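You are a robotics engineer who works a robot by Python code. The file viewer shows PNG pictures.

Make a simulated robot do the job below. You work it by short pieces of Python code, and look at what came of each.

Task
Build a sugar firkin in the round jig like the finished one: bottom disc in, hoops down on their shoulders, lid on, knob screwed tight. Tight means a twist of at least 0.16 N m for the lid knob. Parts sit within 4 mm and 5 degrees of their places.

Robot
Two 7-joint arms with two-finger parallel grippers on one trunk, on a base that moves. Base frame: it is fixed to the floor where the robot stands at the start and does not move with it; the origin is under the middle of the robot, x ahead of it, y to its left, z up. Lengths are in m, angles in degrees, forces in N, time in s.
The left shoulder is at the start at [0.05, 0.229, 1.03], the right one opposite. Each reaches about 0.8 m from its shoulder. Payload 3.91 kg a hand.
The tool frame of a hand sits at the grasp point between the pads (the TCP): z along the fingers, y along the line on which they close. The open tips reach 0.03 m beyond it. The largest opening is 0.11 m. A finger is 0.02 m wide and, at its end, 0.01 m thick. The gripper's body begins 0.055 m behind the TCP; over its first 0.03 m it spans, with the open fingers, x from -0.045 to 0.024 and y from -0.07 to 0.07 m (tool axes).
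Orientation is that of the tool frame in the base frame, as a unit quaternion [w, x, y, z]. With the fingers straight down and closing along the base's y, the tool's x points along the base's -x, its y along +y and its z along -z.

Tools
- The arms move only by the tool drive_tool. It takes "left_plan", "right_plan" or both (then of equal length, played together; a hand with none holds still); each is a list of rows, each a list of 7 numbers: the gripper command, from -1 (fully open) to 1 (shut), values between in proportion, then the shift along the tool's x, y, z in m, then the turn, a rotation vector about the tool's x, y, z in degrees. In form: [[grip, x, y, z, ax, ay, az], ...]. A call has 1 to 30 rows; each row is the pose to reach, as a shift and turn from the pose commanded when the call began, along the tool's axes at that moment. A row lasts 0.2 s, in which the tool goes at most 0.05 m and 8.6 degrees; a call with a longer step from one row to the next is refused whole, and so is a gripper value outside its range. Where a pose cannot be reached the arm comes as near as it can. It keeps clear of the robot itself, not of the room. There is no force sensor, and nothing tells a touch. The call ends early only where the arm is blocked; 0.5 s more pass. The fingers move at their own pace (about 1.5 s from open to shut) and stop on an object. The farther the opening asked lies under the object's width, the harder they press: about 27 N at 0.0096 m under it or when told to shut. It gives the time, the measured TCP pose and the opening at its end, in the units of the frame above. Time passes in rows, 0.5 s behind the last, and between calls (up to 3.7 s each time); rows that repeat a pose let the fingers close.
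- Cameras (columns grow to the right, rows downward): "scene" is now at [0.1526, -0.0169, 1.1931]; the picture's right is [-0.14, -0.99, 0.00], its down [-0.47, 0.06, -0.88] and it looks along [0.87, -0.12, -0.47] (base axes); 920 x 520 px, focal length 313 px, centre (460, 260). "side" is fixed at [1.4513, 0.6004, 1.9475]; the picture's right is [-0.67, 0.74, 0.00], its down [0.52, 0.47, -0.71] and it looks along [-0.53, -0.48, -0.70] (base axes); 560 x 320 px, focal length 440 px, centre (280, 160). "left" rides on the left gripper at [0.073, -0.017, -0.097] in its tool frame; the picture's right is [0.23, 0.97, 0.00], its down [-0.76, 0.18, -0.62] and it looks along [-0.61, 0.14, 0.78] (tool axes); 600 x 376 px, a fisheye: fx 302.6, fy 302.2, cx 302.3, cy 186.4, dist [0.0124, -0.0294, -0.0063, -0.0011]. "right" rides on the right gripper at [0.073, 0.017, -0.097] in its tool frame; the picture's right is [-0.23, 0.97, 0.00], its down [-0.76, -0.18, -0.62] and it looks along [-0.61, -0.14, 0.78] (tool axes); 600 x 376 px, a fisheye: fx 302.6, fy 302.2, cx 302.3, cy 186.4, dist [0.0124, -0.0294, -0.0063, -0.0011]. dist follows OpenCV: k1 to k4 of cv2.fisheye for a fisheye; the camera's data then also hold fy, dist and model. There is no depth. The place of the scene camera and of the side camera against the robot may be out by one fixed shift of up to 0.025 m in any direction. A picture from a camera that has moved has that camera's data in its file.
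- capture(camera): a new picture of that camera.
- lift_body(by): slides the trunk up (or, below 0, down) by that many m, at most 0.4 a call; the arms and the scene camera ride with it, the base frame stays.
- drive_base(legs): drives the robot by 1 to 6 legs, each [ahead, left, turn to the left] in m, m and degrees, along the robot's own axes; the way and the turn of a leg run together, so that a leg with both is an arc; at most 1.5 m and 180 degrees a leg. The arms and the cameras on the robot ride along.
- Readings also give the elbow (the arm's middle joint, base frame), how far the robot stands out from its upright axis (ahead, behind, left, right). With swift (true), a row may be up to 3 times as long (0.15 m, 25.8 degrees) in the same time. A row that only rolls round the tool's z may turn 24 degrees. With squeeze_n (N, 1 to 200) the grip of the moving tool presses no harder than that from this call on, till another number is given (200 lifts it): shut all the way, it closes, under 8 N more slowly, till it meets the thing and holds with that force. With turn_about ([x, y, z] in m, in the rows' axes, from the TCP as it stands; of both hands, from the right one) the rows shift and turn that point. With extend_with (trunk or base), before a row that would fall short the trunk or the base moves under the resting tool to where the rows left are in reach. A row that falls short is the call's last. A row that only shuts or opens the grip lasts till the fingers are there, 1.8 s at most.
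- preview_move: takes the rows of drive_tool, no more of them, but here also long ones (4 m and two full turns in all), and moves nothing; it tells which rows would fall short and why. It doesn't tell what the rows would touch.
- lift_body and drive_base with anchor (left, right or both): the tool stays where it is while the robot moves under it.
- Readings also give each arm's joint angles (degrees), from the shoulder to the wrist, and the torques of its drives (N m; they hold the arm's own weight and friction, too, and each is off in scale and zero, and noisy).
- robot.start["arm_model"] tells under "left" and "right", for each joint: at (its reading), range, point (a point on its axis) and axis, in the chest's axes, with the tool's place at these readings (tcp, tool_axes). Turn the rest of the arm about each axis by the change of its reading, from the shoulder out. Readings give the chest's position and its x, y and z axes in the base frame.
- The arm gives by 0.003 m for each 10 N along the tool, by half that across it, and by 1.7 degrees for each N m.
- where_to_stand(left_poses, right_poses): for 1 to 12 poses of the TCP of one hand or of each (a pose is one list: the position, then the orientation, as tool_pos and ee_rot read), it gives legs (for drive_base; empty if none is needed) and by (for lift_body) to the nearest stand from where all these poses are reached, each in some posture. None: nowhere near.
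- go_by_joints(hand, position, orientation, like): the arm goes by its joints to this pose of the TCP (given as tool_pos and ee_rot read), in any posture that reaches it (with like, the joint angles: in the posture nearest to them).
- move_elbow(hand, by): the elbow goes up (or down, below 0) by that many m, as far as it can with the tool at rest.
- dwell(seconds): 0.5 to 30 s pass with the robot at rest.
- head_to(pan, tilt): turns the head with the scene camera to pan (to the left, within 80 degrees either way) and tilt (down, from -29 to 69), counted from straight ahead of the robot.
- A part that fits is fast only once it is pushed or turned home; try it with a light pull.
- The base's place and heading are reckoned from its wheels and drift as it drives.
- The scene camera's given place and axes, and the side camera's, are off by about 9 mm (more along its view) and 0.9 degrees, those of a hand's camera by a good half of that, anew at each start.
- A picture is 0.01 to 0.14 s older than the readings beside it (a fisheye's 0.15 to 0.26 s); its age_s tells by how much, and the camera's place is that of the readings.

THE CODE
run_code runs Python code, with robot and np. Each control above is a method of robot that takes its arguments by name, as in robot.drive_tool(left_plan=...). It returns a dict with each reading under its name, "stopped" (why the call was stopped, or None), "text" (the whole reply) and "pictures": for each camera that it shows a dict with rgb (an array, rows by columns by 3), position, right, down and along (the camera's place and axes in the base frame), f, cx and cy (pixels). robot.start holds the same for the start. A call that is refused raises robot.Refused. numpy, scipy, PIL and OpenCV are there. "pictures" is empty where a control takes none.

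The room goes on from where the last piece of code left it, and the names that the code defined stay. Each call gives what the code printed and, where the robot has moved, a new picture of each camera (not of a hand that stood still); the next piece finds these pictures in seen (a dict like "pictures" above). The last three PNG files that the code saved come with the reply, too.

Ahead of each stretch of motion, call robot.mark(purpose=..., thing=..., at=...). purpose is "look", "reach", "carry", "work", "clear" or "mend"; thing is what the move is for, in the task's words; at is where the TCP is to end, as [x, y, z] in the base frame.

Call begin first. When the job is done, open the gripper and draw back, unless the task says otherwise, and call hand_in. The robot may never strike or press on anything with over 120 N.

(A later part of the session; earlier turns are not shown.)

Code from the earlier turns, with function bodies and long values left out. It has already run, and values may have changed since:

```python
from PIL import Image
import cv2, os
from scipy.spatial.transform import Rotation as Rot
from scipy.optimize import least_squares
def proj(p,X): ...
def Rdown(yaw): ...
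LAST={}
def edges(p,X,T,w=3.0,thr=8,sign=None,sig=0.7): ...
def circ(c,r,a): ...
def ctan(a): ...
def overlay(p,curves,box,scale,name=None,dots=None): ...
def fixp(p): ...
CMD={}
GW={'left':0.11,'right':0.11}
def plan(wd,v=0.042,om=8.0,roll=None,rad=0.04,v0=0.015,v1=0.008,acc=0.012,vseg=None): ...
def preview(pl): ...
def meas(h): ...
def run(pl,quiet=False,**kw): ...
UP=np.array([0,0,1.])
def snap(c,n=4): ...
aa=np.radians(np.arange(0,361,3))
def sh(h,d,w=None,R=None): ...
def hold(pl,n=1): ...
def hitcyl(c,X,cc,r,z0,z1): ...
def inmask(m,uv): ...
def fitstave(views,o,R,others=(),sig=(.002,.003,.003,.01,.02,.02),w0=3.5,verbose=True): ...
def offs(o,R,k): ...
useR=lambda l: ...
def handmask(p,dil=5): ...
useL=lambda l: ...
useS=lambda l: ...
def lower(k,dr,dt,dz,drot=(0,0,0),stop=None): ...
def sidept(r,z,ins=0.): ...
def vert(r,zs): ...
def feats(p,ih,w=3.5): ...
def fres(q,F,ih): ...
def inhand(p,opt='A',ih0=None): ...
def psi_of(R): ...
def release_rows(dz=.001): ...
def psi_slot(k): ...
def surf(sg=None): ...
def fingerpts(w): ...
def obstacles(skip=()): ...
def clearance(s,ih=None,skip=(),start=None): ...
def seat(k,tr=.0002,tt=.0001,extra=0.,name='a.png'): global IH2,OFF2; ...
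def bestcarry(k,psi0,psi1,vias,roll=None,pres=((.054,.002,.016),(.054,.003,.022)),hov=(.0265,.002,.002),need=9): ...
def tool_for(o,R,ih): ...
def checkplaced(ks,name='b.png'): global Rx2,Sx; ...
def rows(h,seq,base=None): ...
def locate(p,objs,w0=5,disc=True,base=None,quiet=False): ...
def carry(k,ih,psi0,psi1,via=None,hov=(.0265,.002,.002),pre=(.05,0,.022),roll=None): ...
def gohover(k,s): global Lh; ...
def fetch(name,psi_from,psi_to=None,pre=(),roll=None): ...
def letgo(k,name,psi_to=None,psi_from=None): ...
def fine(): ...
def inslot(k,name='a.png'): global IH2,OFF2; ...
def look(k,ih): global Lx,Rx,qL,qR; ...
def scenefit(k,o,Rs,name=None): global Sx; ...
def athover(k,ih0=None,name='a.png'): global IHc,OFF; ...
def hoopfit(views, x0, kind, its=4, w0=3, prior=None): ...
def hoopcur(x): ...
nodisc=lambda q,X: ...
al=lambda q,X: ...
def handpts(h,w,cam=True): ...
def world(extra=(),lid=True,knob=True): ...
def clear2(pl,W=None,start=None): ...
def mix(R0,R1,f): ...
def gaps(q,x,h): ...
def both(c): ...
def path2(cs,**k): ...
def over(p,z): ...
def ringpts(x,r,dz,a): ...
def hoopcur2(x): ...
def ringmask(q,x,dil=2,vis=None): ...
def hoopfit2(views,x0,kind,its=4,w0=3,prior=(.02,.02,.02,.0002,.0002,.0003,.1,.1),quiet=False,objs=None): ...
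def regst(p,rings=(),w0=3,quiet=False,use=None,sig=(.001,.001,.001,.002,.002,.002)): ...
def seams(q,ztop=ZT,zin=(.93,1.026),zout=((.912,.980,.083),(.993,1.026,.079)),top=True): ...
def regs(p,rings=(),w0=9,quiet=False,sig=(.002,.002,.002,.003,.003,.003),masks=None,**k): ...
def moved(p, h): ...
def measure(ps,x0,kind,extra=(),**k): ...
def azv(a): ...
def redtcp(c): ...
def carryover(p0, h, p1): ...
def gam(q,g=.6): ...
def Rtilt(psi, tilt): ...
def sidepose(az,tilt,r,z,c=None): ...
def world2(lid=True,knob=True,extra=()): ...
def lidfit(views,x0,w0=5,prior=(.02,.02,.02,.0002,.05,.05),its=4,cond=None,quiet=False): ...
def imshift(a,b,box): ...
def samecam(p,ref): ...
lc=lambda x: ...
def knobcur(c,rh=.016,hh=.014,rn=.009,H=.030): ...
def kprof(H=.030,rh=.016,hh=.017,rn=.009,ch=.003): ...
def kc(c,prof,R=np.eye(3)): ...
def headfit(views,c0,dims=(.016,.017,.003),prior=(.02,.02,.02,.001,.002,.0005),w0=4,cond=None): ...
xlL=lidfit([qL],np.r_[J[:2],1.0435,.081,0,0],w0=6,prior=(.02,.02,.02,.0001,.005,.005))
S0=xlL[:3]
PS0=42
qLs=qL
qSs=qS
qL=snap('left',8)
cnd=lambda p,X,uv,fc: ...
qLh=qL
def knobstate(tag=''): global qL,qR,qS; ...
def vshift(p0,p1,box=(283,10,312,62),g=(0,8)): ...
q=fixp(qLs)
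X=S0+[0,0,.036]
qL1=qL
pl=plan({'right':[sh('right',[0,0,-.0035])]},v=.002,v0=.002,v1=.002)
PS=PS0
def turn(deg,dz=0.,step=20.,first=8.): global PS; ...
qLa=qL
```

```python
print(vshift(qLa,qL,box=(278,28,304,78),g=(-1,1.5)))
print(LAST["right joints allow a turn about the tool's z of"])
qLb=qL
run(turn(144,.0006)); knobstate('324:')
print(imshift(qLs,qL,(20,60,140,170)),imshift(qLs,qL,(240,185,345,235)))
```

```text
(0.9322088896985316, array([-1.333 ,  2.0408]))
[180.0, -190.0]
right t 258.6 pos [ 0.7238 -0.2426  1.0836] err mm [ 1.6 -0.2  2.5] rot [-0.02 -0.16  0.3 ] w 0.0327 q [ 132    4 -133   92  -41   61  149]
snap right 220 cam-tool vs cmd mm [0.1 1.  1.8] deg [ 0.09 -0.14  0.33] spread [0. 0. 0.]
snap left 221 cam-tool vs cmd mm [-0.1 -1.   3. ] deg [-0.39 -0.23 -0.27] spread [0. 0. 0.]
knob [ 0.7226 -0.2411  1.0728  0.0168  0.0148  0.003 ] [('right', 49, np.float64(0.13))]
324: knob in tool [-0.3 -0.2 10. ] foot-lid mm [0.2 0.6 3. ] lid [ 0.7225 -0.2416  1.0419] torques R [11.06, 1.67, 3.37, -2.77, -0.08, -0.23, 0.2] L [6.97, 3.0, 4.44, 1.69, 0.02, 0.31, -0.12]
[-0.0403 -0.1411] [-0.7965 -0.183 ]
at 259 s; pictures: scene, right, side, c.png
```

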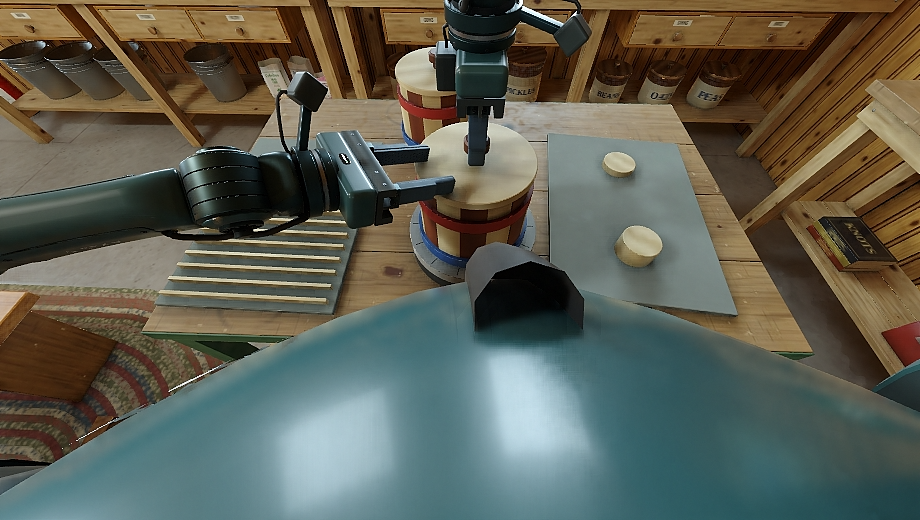

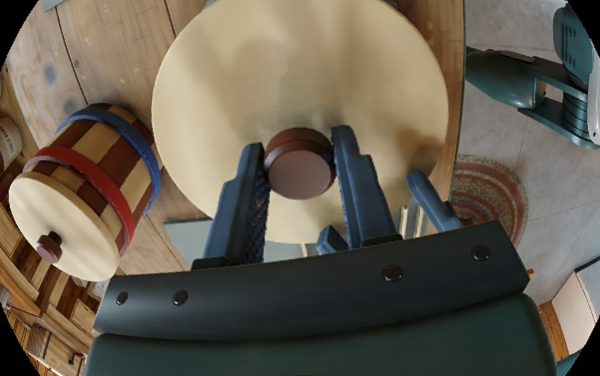

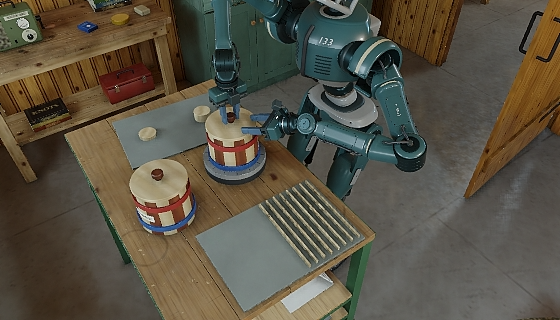

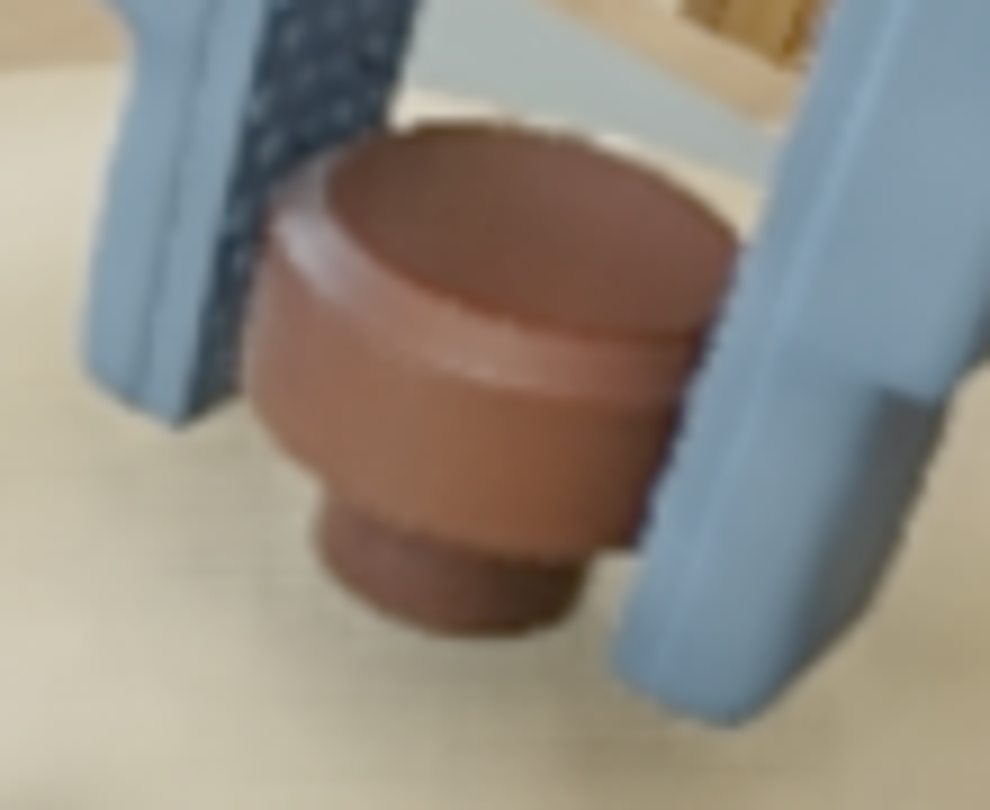

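```python
def gapL(p,quiet=False):
    """knob foot height over the lid, from the left camera"""
    a=samecam(p,dict(qLs,dp=np.zeros(6))); l=lidfit([a],xlL,w0=2,prior=(.02,.02,.02,.0001,.001,.001),quiet=True,cond=lambda p,X,uv,fc:~((uv[:,0]>250)&(uv[:,0]<370)&(uv[:,1]<60)))
    q=fixp(a); an=np.radians(np.arange(40,181,6.)); x=np.array([0.,.003,.0088]); tl=azv(200)
    P=lambda x,an:circ(l[:3]+x[0]*tl+x[1]*UP,x[2],an)
    for w in(5,2,1.5):
        uv,n,ok=edges(q,P(x,an),ctan(an),w,10); x=least_squares(lambda x:np.r_[((proj(q,P(x,an[ok]))-uv[ok])*n[ok]).sum(1),(x[2]-.0088)/.0003],x,loss='cauchy',f_scale=.4,x_scale=.001).x
    if not quiet: print('left cam: lateral, gap, neck r mm',np.round(x*1e3,2),ok.sum(),'lid',l[:3])
    overlay(gam(q),[P(x,aa),circ(l[:3],x[2],aa)],(265,30,345,105),11,'b.png',uv[ok]); return x
gapL(qL); qLc=qL
print(LAST["right joints allow a turn about the tool's z of"])
def regrip(back,rise=.002):
    global PS
    p=CMD['right'][0]+rise*UP; R=CMD['right'][1]; s=[(p,R,0.),(p,R,.046)]
    n=int(np.ceil(back/23.5)); s+=[(p,Rdown(PS+a),.046) for a in np.linspace(0,back,n+1)[1:]]; PS+=back
    s+=[(p,Rdown(PS),.046),(p,Rdown(PS),0.)]
    return {'right':s}
PSsv=PS; pl=regrip(324); r=preview(pl); PS=PSsv
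```

```text
left cam: lateral, gap, neck r mm [0.46 3.71 9.38] 24 lid [ 0.7232 -0.241   1.0453]
[30.0, -340.0]
18 rows: every row is in reach
at 259 s; pictures: scene, side, b.png
```

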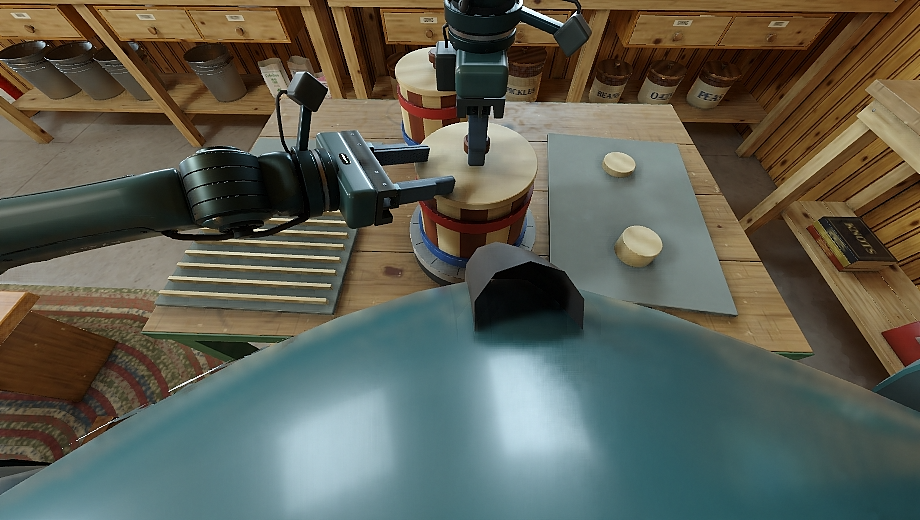

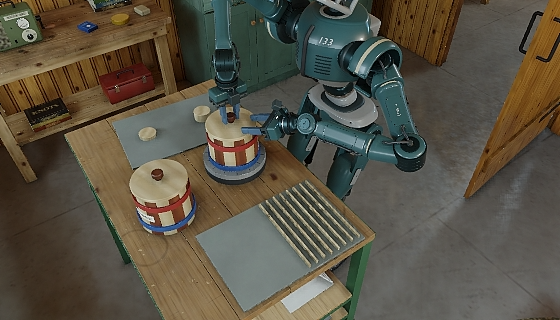

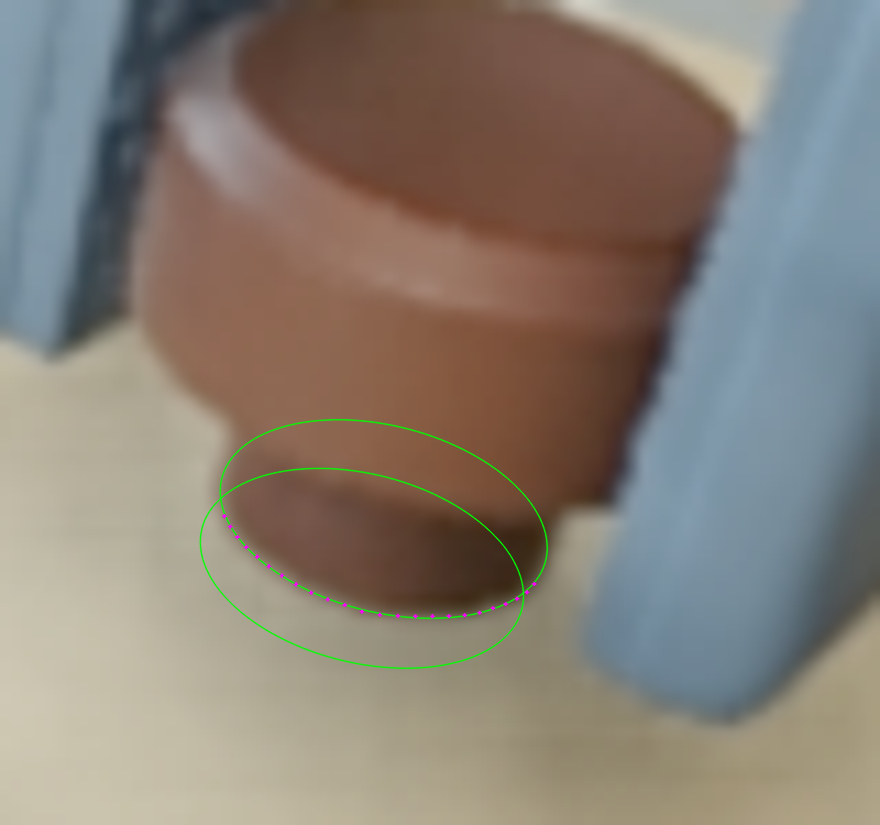

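```python
run(regrip(324))
print('after regrip',LAST['right_joint torques'])
qLm=snap('left',8); print(vshift(qLc,qLm,box=(274,30,300,84),g=(0,0)))
run(turn(324,.0018,step=21)); knobstate('648:'); gapL(qL)
print(imshift(qLs,qL,(20,60,140,170)),imshift(qLs,qL,(240,185,345,235)))
```

```text
right t 263.6 pos [ 0.7235 -0.2426  1.0834] err mm [ 1.3 -0.2  0.3] rot [0.   0.   0.09] w 0.0328 q [ 103   17  -94   92  -78   89 -157]
after regrip [14.53, 0.58, 6.84, 0.32, 0.22, -0.15, 0.09]
snap left 223 cam-tool vs cmd mm [ 0.3 -1.1  2.9] deg [-0.41 -0.23 -0.28] spread [0. 0. 0.]
(0.527932657130942, array([1.9199, 0.833 ]))
right t 267.5 pos [ 0.7219 -0.2422  1.083 ] err mm [-0.3  0.2  1.7] rot [ 0.16 -0.02 -0.02] w 0.0328 q [ 131    5 -131   92  -43   62  151]
snap right 224 cam-tool vs cmd mm [ 0.2 -0.7  1.8] deg [ 0.17 -0.09  0.11] spread [0. 0. 0.]
snap left 225 cam-tool vs cmd mm [-0.1 -1.   3. ] deg [-0.39 -0.24 -0.27] spread [0. 0. 0.]
knob [ 0.7228 -0.2428  1.0732  0.0168  0.0148  0.003 ] [('right', 48, np.float64(0.13))]
648: knob in tool [-0.3 -0.3  9.8] foot-lid mm [0.2 0.7 2.1] lid [ 0.7226 -0.2433  1.0432] torques R [12.7, 1.71, 3.71, -2.98, -0.17, -0.17, 0.19] L [7.04, 3.24, 4.24, 2.09, 0.06, 0.31, -0.14]
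left cam: lateral, gap, neck r mm [0.38 2.69 9.27] 24 lid [ 0.7231 -0.2414  1.0453]
[ 0.1341 -0.1561] [-0.34  -0.572]
at 267 s; pictures: scene, side, c.png, b.png
```

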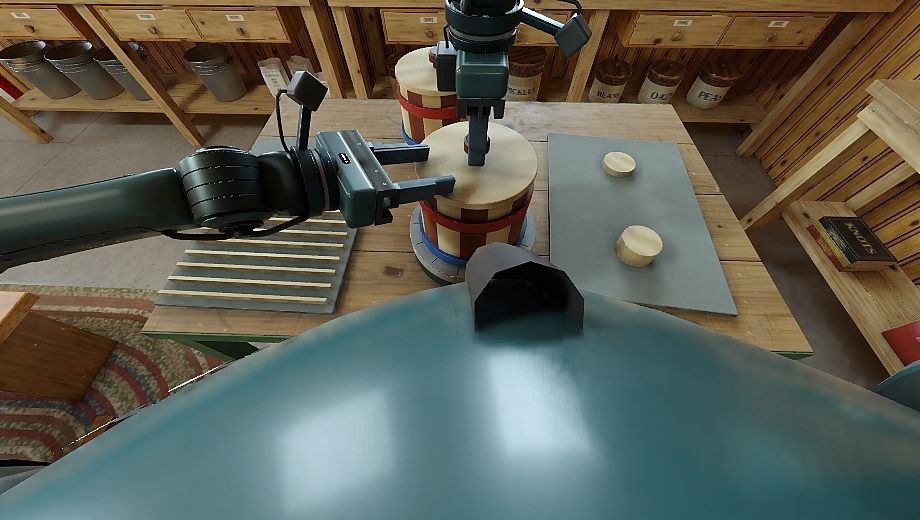

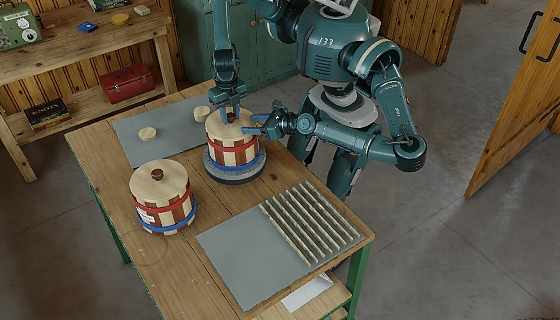

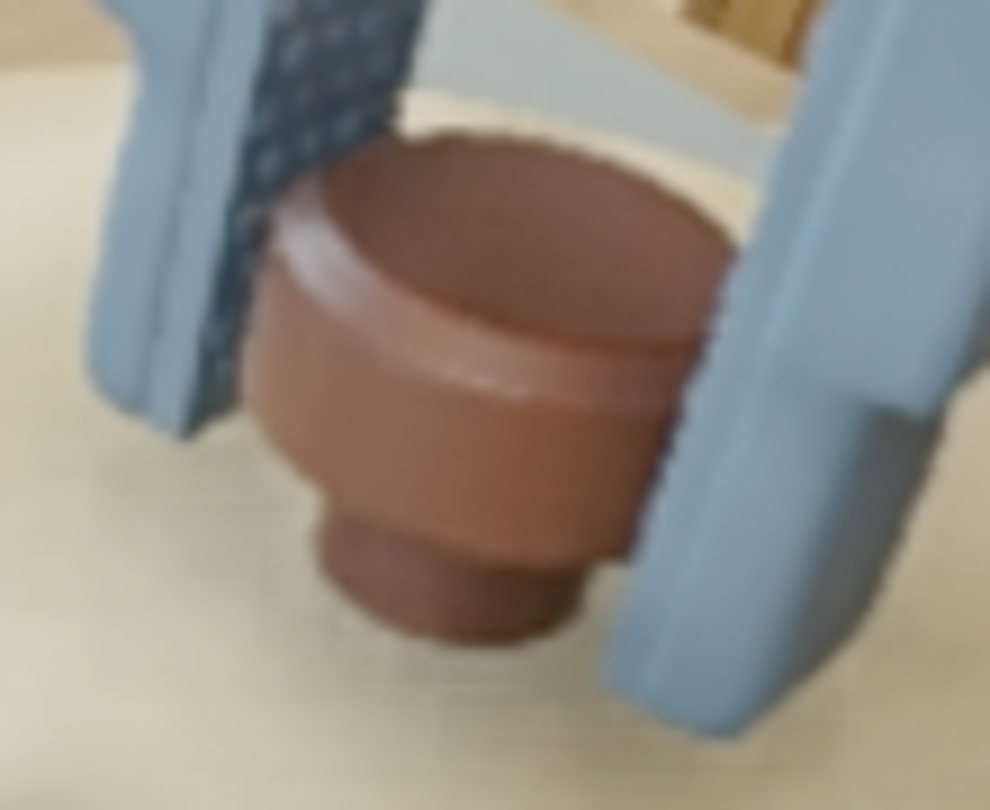

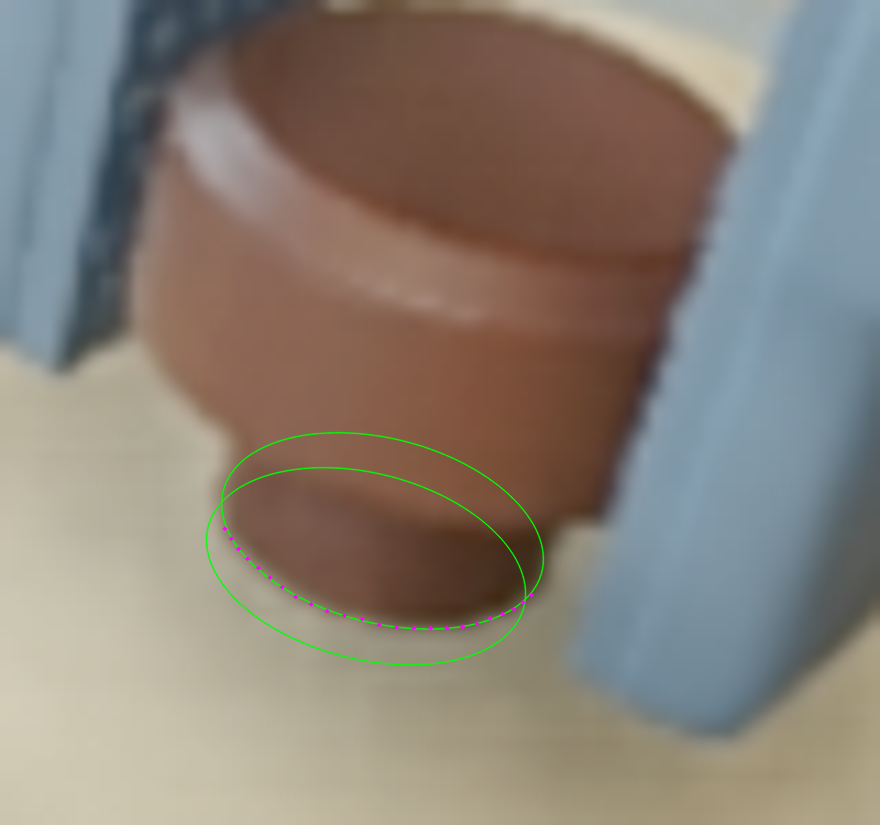

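```python
run(regrip(329,.0012))
print('after regrip',LAST['right_joint torques'])
run(turn(336,.0014,step=22)); knobstate('984:'); gapL(qL)
print(imshift(qLs,qL,(20,60,140,170)),imshift(qLs,qL,(240,185,345,235)))
```

```text
right t 272.5 pos [ 0.7219 -0.2424  1.0822] err mm [-0.3  0.  -0.3] rot [-0.01 -0.26 -0.08] w 0.0328 q [ 104   17  -95   92  -77   89 -163]
after regrip [13.19, 0.22, 6.28, -0.89, -0.16, -0.15, 0.06]
right t 276.1 pos [ 0.7236 -0.2428  1.0817] err mm [ 1.4 -0.4  0.6] rot [ 0.13 -0.19 -0.38] w 0.0328 q [ 131    5 -131   92  -44   62  158]
snap right 227 cam-tool vs cmd mm [-0.2 -1.3 -0.3] deg [ 0.05 -0.17 -0.25] spread [0. 0. 0.]
snap left 228 cam-tool vs cmd mm [ 0.  -0.8  2.9] deg [-0.4  -0.24 -0.26] spread [0. 0. 0.]
knob [ 0.7226 -0.2428  1.0703  0.0168  0.0148  0.003 ] [('right', 51, np.float64(0.1))]
984: knob in tool [-1.1 -0.3 10.5] foot-lid mm [0.4 0.7 1.2] lid [ 0.7223 -0.2434  1.0411] torques R [12.35, 1.4, 3.79, -2.24, 0.06, -0.19, 0.19] L [6.83, 2.85, 4.27, 1.79, 0.05, 0.29, -0.13]
left cam: lateral, gap, neck r mm [0.32 1.81 9.3 ] 24 lid [ 0.7226 -0.2409  1.0454]
[-0.0522  0.0918] [-0.2522  0.3392]
at 276 s; pictures: scene, right, side, c.png, b.png
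```

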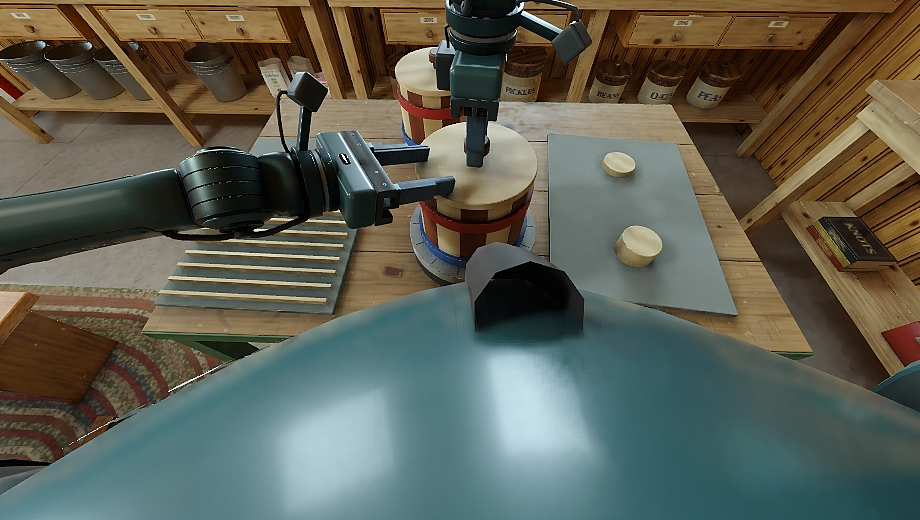

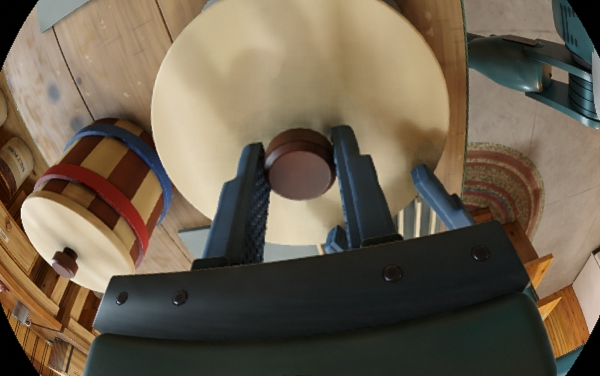

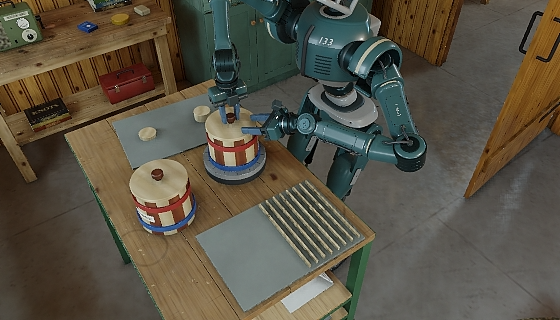

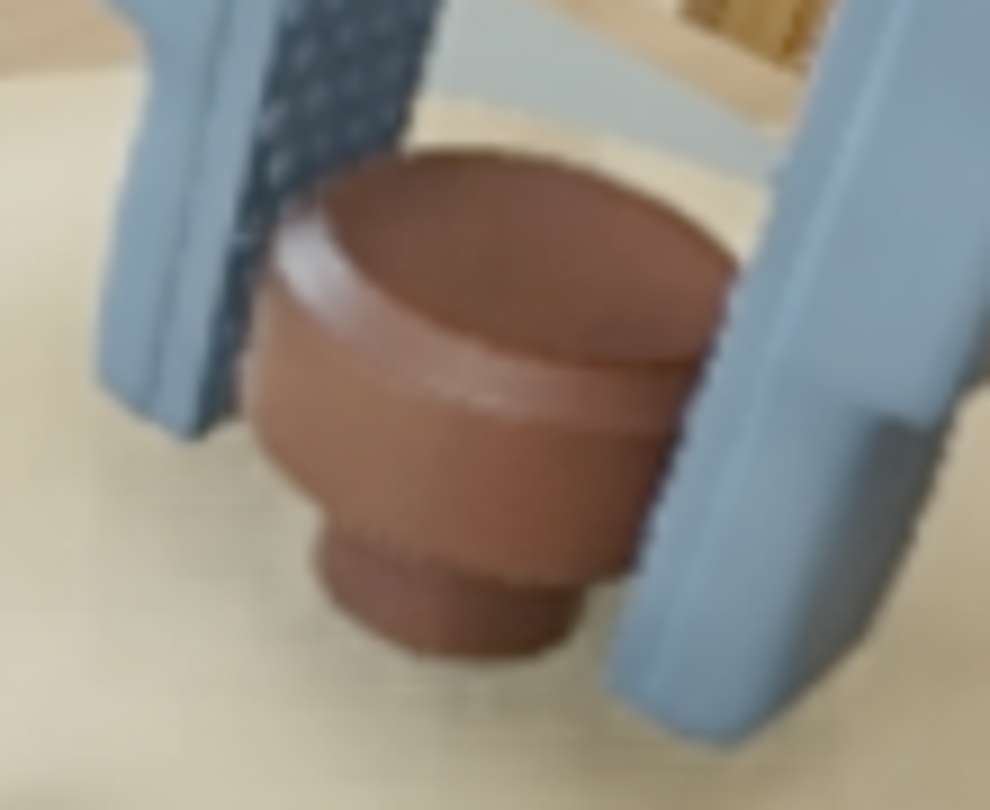

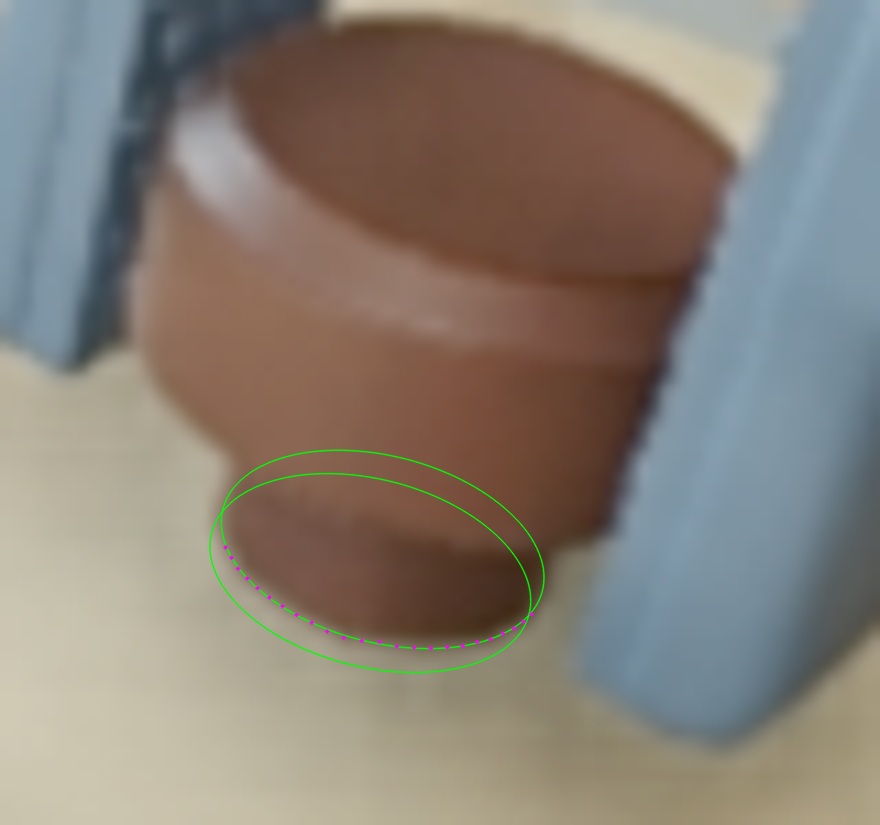

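```python
run(regrip(334,.0004))
print('after regrip',LAST['right_joint torques'])
TOT=984
for i in range(3):
    run(turn(112,.0009 if i==0 else 0.,step=21,first=8 if i==0 else 14),quiet=True); TOT+=112
    print(TOT,LAST['right_joint torques'],LAST['right_joint angles'][6])
    if LAST['right_joint torques'][6]>.3: break
knobstate('%d:'%TOT); gapL(qL)
print(imshift(qLs,qL,(20,60,140,170)),imshift(qLs,qL,(240,185,345,235)))
```

```text
right t 281.3 pos [ 0.7236 -0.2424  1.0817] err mm [1.4 0.  0.2] rot [-0.02 -0.26  0.03] w 0.0328 q [ 102   17  -94   92  -78   89 -160]
after regrip [14.36, 0.65, 7.03, 0.53, 0.28, -0.07, 0.16]
1096 [12.95, -0.34, 6.63, -0.22, 0.33, -0.43, 0.05] -49.8
1208 [13.38, 0.52, 5.12, -1.59, 0.12, -0.28, 0.18] 58.5
1320 [12.36, 1.57, 3.69, -1.87, 0.07, 0.04, 0.19] 160.5
snap right 230 cam-tool vs cmd mm [0.2 0.7 0.6] deg [ 0.2  -0.12 -0.1 ] spread [0. 0. 0.]
snap left 231 cam-tool vs cmd mm [ 0.1 -1.   2.9] deg [-0.4  -0.24 -0.28] spread [0. 0. 0.]
knob [ 0.7229 -0.2412  1.0708  0.0168  0.0148  0.003 ] [('right', 49, np.float64(0.12))]
1320: knob in tool [-0.6 -0.3 10.4] foot-lid mm [0.3 0.7 0.2] lid [ 0.7226 -0.2417  1.0426] torques R [12.36, 1.57, 3.69, -1.87, 0.07, 0.04, 0.19] L [7.02, 3.31, 4.47, 1.84, 0.08, 0.32, -0.15]
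left cam: lateral, gap, neck r mm [0.43 0.86 9.3 ] 24 lid [ 0.7229 -0.241   1.0453]
[ 0.0312 -0.1357] [-0.5723  0.0053]
at 286 s; pictures: scene, side, c.png, b.png
```

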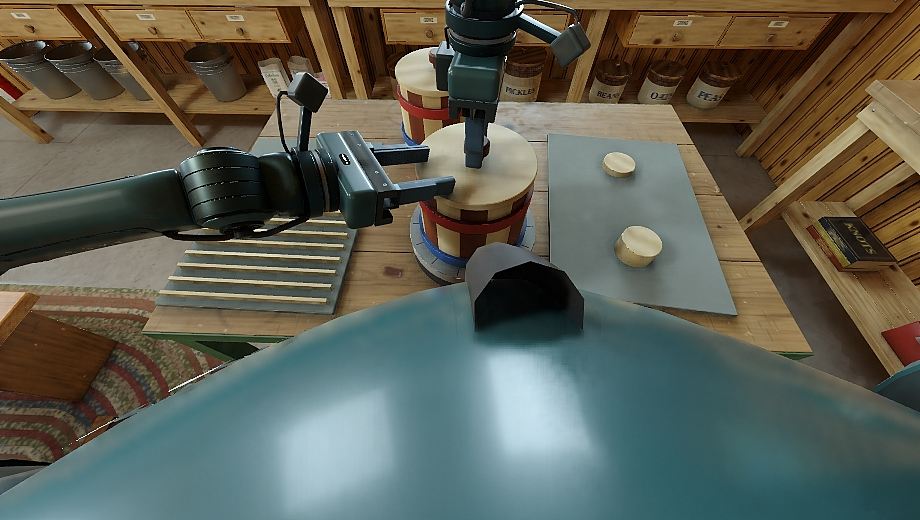

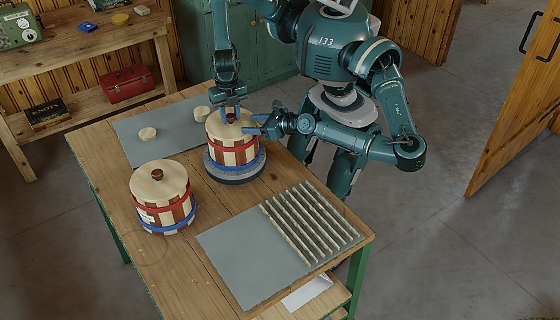

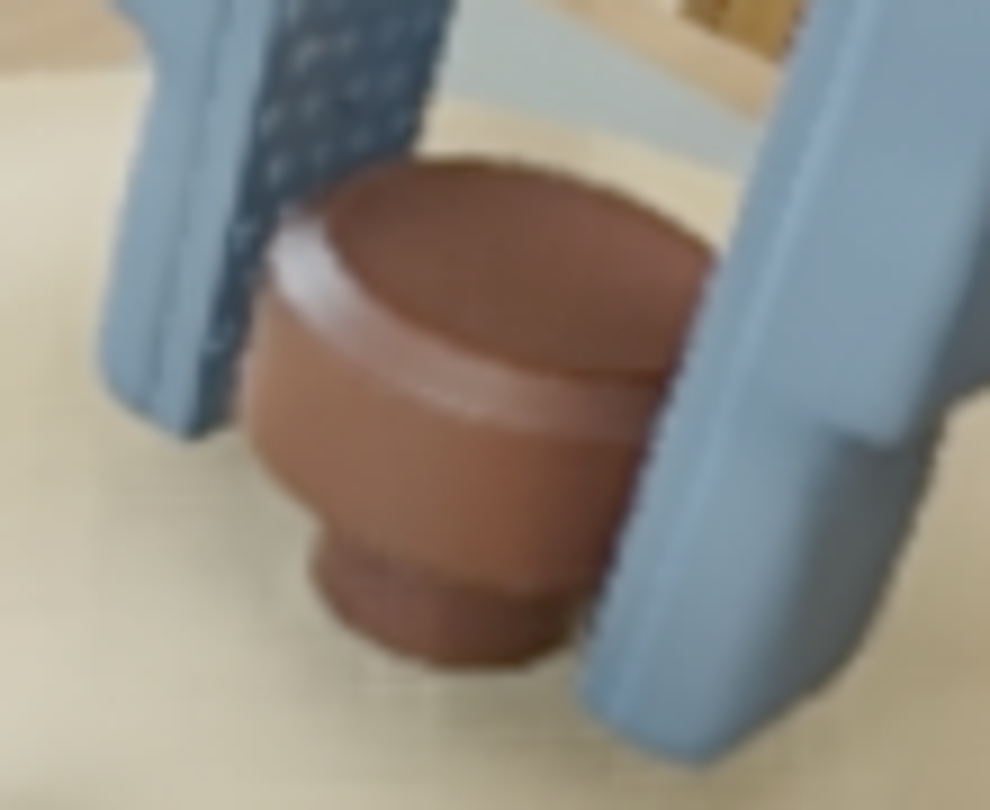

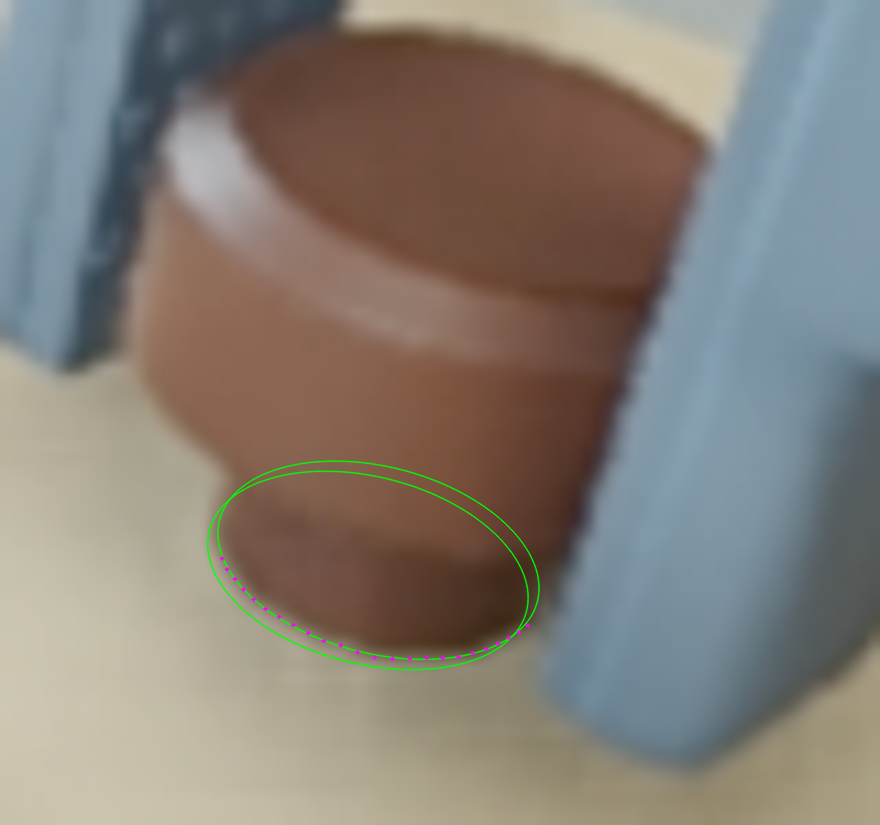

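```python
run(regrip(280,.0006))
print('after regrip',LAST['right_joint torques']); qL5=snap('left',8)
for i,d in enumerate((90,60,45,45,40)):
    run(turn(d,.0005 if i==0 else 0.,step=16,first=8 if i==0 else 12),quiet=True); TOT+=d
    print(TOT,LAST['right_joint torques'],LAST['right_joint angles'][6],'yaw err',np.degrees(Rot.from_matrix(meas('right')[1]@CMD['right'][1].T).as_rotvec())[2].round(2),LAST['right_width'])
    if LAST['right_joint torques'][6]>.3: break
knobstate('%d:'%TOT)
print(imshift(qLs,qL,(20,60,140,170)),imshift(qLs,qL,(240,185,345,235)))
```

```text
right t 291.1 pos [ 0.7229 -0.242   1.0824] err mm [0.7 0.4 1.2] rot [-0.02 -0.23 -0.02] w 0.0327 q [ 105   17  -97   92  -76   87 -105]
after regrip [14.2, 0.47, 6.99, -1.07, -0.22, -0.15, 0.08]
snap left 233 cam-tool vs cmd mm [ 0.1 -1.   2.9] deg [-0.41 -0.23 -0.25] spread [0. 0. 0.]
1410 [13.73, 0.59, 5.9, -1.53, -0.25, -0.3, 0.18] -16.9 yaw err 0.13 0.0327
1470 [14.54, 0.97, 6.72, -1.2, 0.19, -0.45, 0.34] 40.9 yaw err 0.0 0.0329
snap right 234 cam-tool vs cmd mm [ 2.3 -0.8  0.4] deg [-0.06  0.25  0.23] spread [0. 0. 0.]
snap left 235 cam-tool vs cmd mm [ 0.8 -1.4  3.8] deg [-0.57 -0.15 -0.2 ] spread [0. 0. 0.]
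knob [ 0.7242 -0.2421  1.0734  0.0168  0.0148  0.003 ] [('right', 19, np.float64(0.58))]
1470: knob in tool [ 0.1 -1.1  7.8] foot-lid mm [2.1 2.1 2.4] lid [ 0.7219 -0.2443  1.0429] torques R [14.54, 0.97, 6.72, -1.2, 0.19, -0.45, 0.34] L [6.57, 3.49, 3.85, 1.5, 0.06, 0.5, -0.23]
[-0.2975  0.8268] [-6.725  -1.3052]
at 294 s; pictures: scene, right, side, c.png
```

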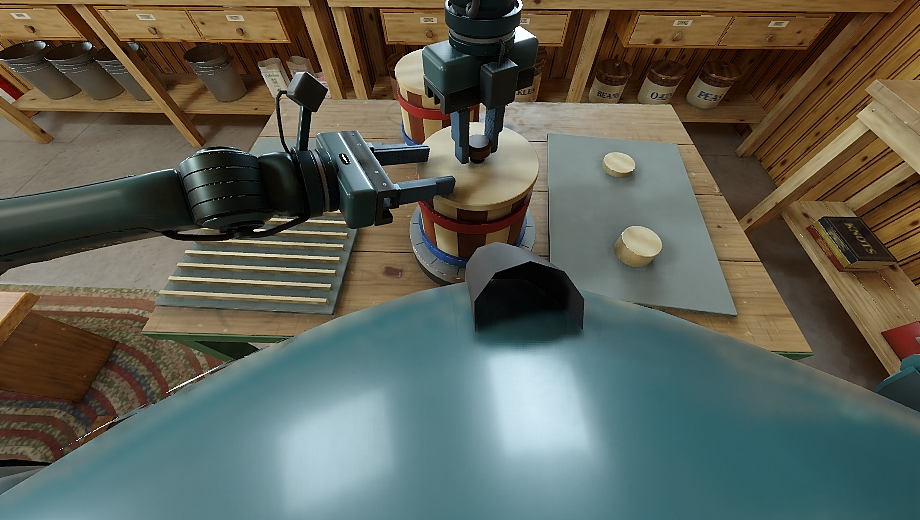

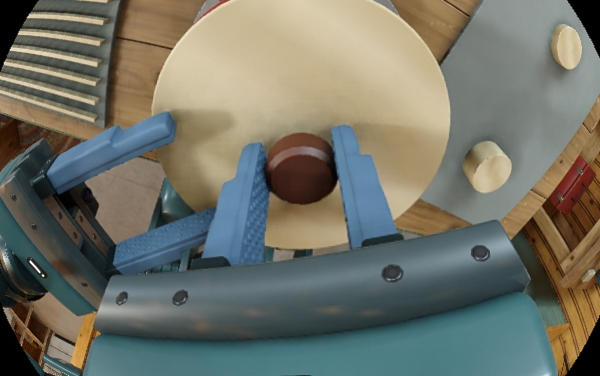

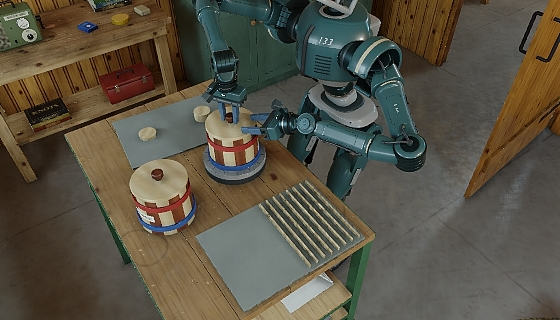

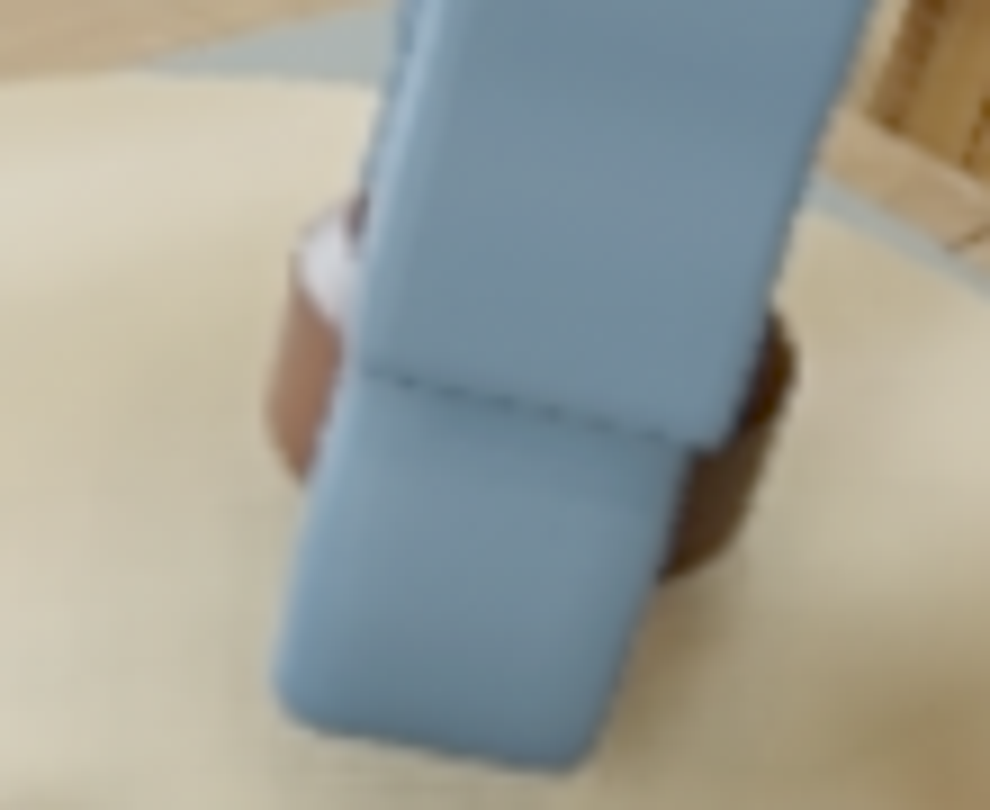

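```python
qS=snap('scene',10); qL=snap('left',10)
def con(p,box,sc,lo=110,hi=235):
    im=overlay(fixp(p),[],box,sc).astype(float); return np.clip((im-lo)/(hi-lo)*255,0,255).astype(np.uint8)
Image.fromarray(np.hstack([overlay(gam(fixp(p),.7),[],(400,110,555,290),4.5) for p in(qSs,qS)])).save('a.png')
Image.fromarray(np.vstack([overlay(gam(fixp(p),.7),[],(150,10,430,245),2.6) for p in(qL5,qL)])).save('b.png')
Image.fromarray(np.hstack([con(p,(405,115,545,215),5,120,215) for p in(qSs,qS)])).save('c.png')
print(imshift(qSs,qS,(170,230,340,300)),imshift(qSs,qS,(438,207,500,224)),imshift(qSs,qS,(430,230,470,255)))
```

```text
snap left 238 cam-tool vs cmd mm [ 0.8 -1.4  3.8] deg [-0.57 -0.15 -0.2 ] spread [0. 0. 0.]
[0.6411 0.4944] [-1.7104  0.8561] [-1.8395 -0.7856]
at 294 s; pictures: a.png, b.png, c.png
```

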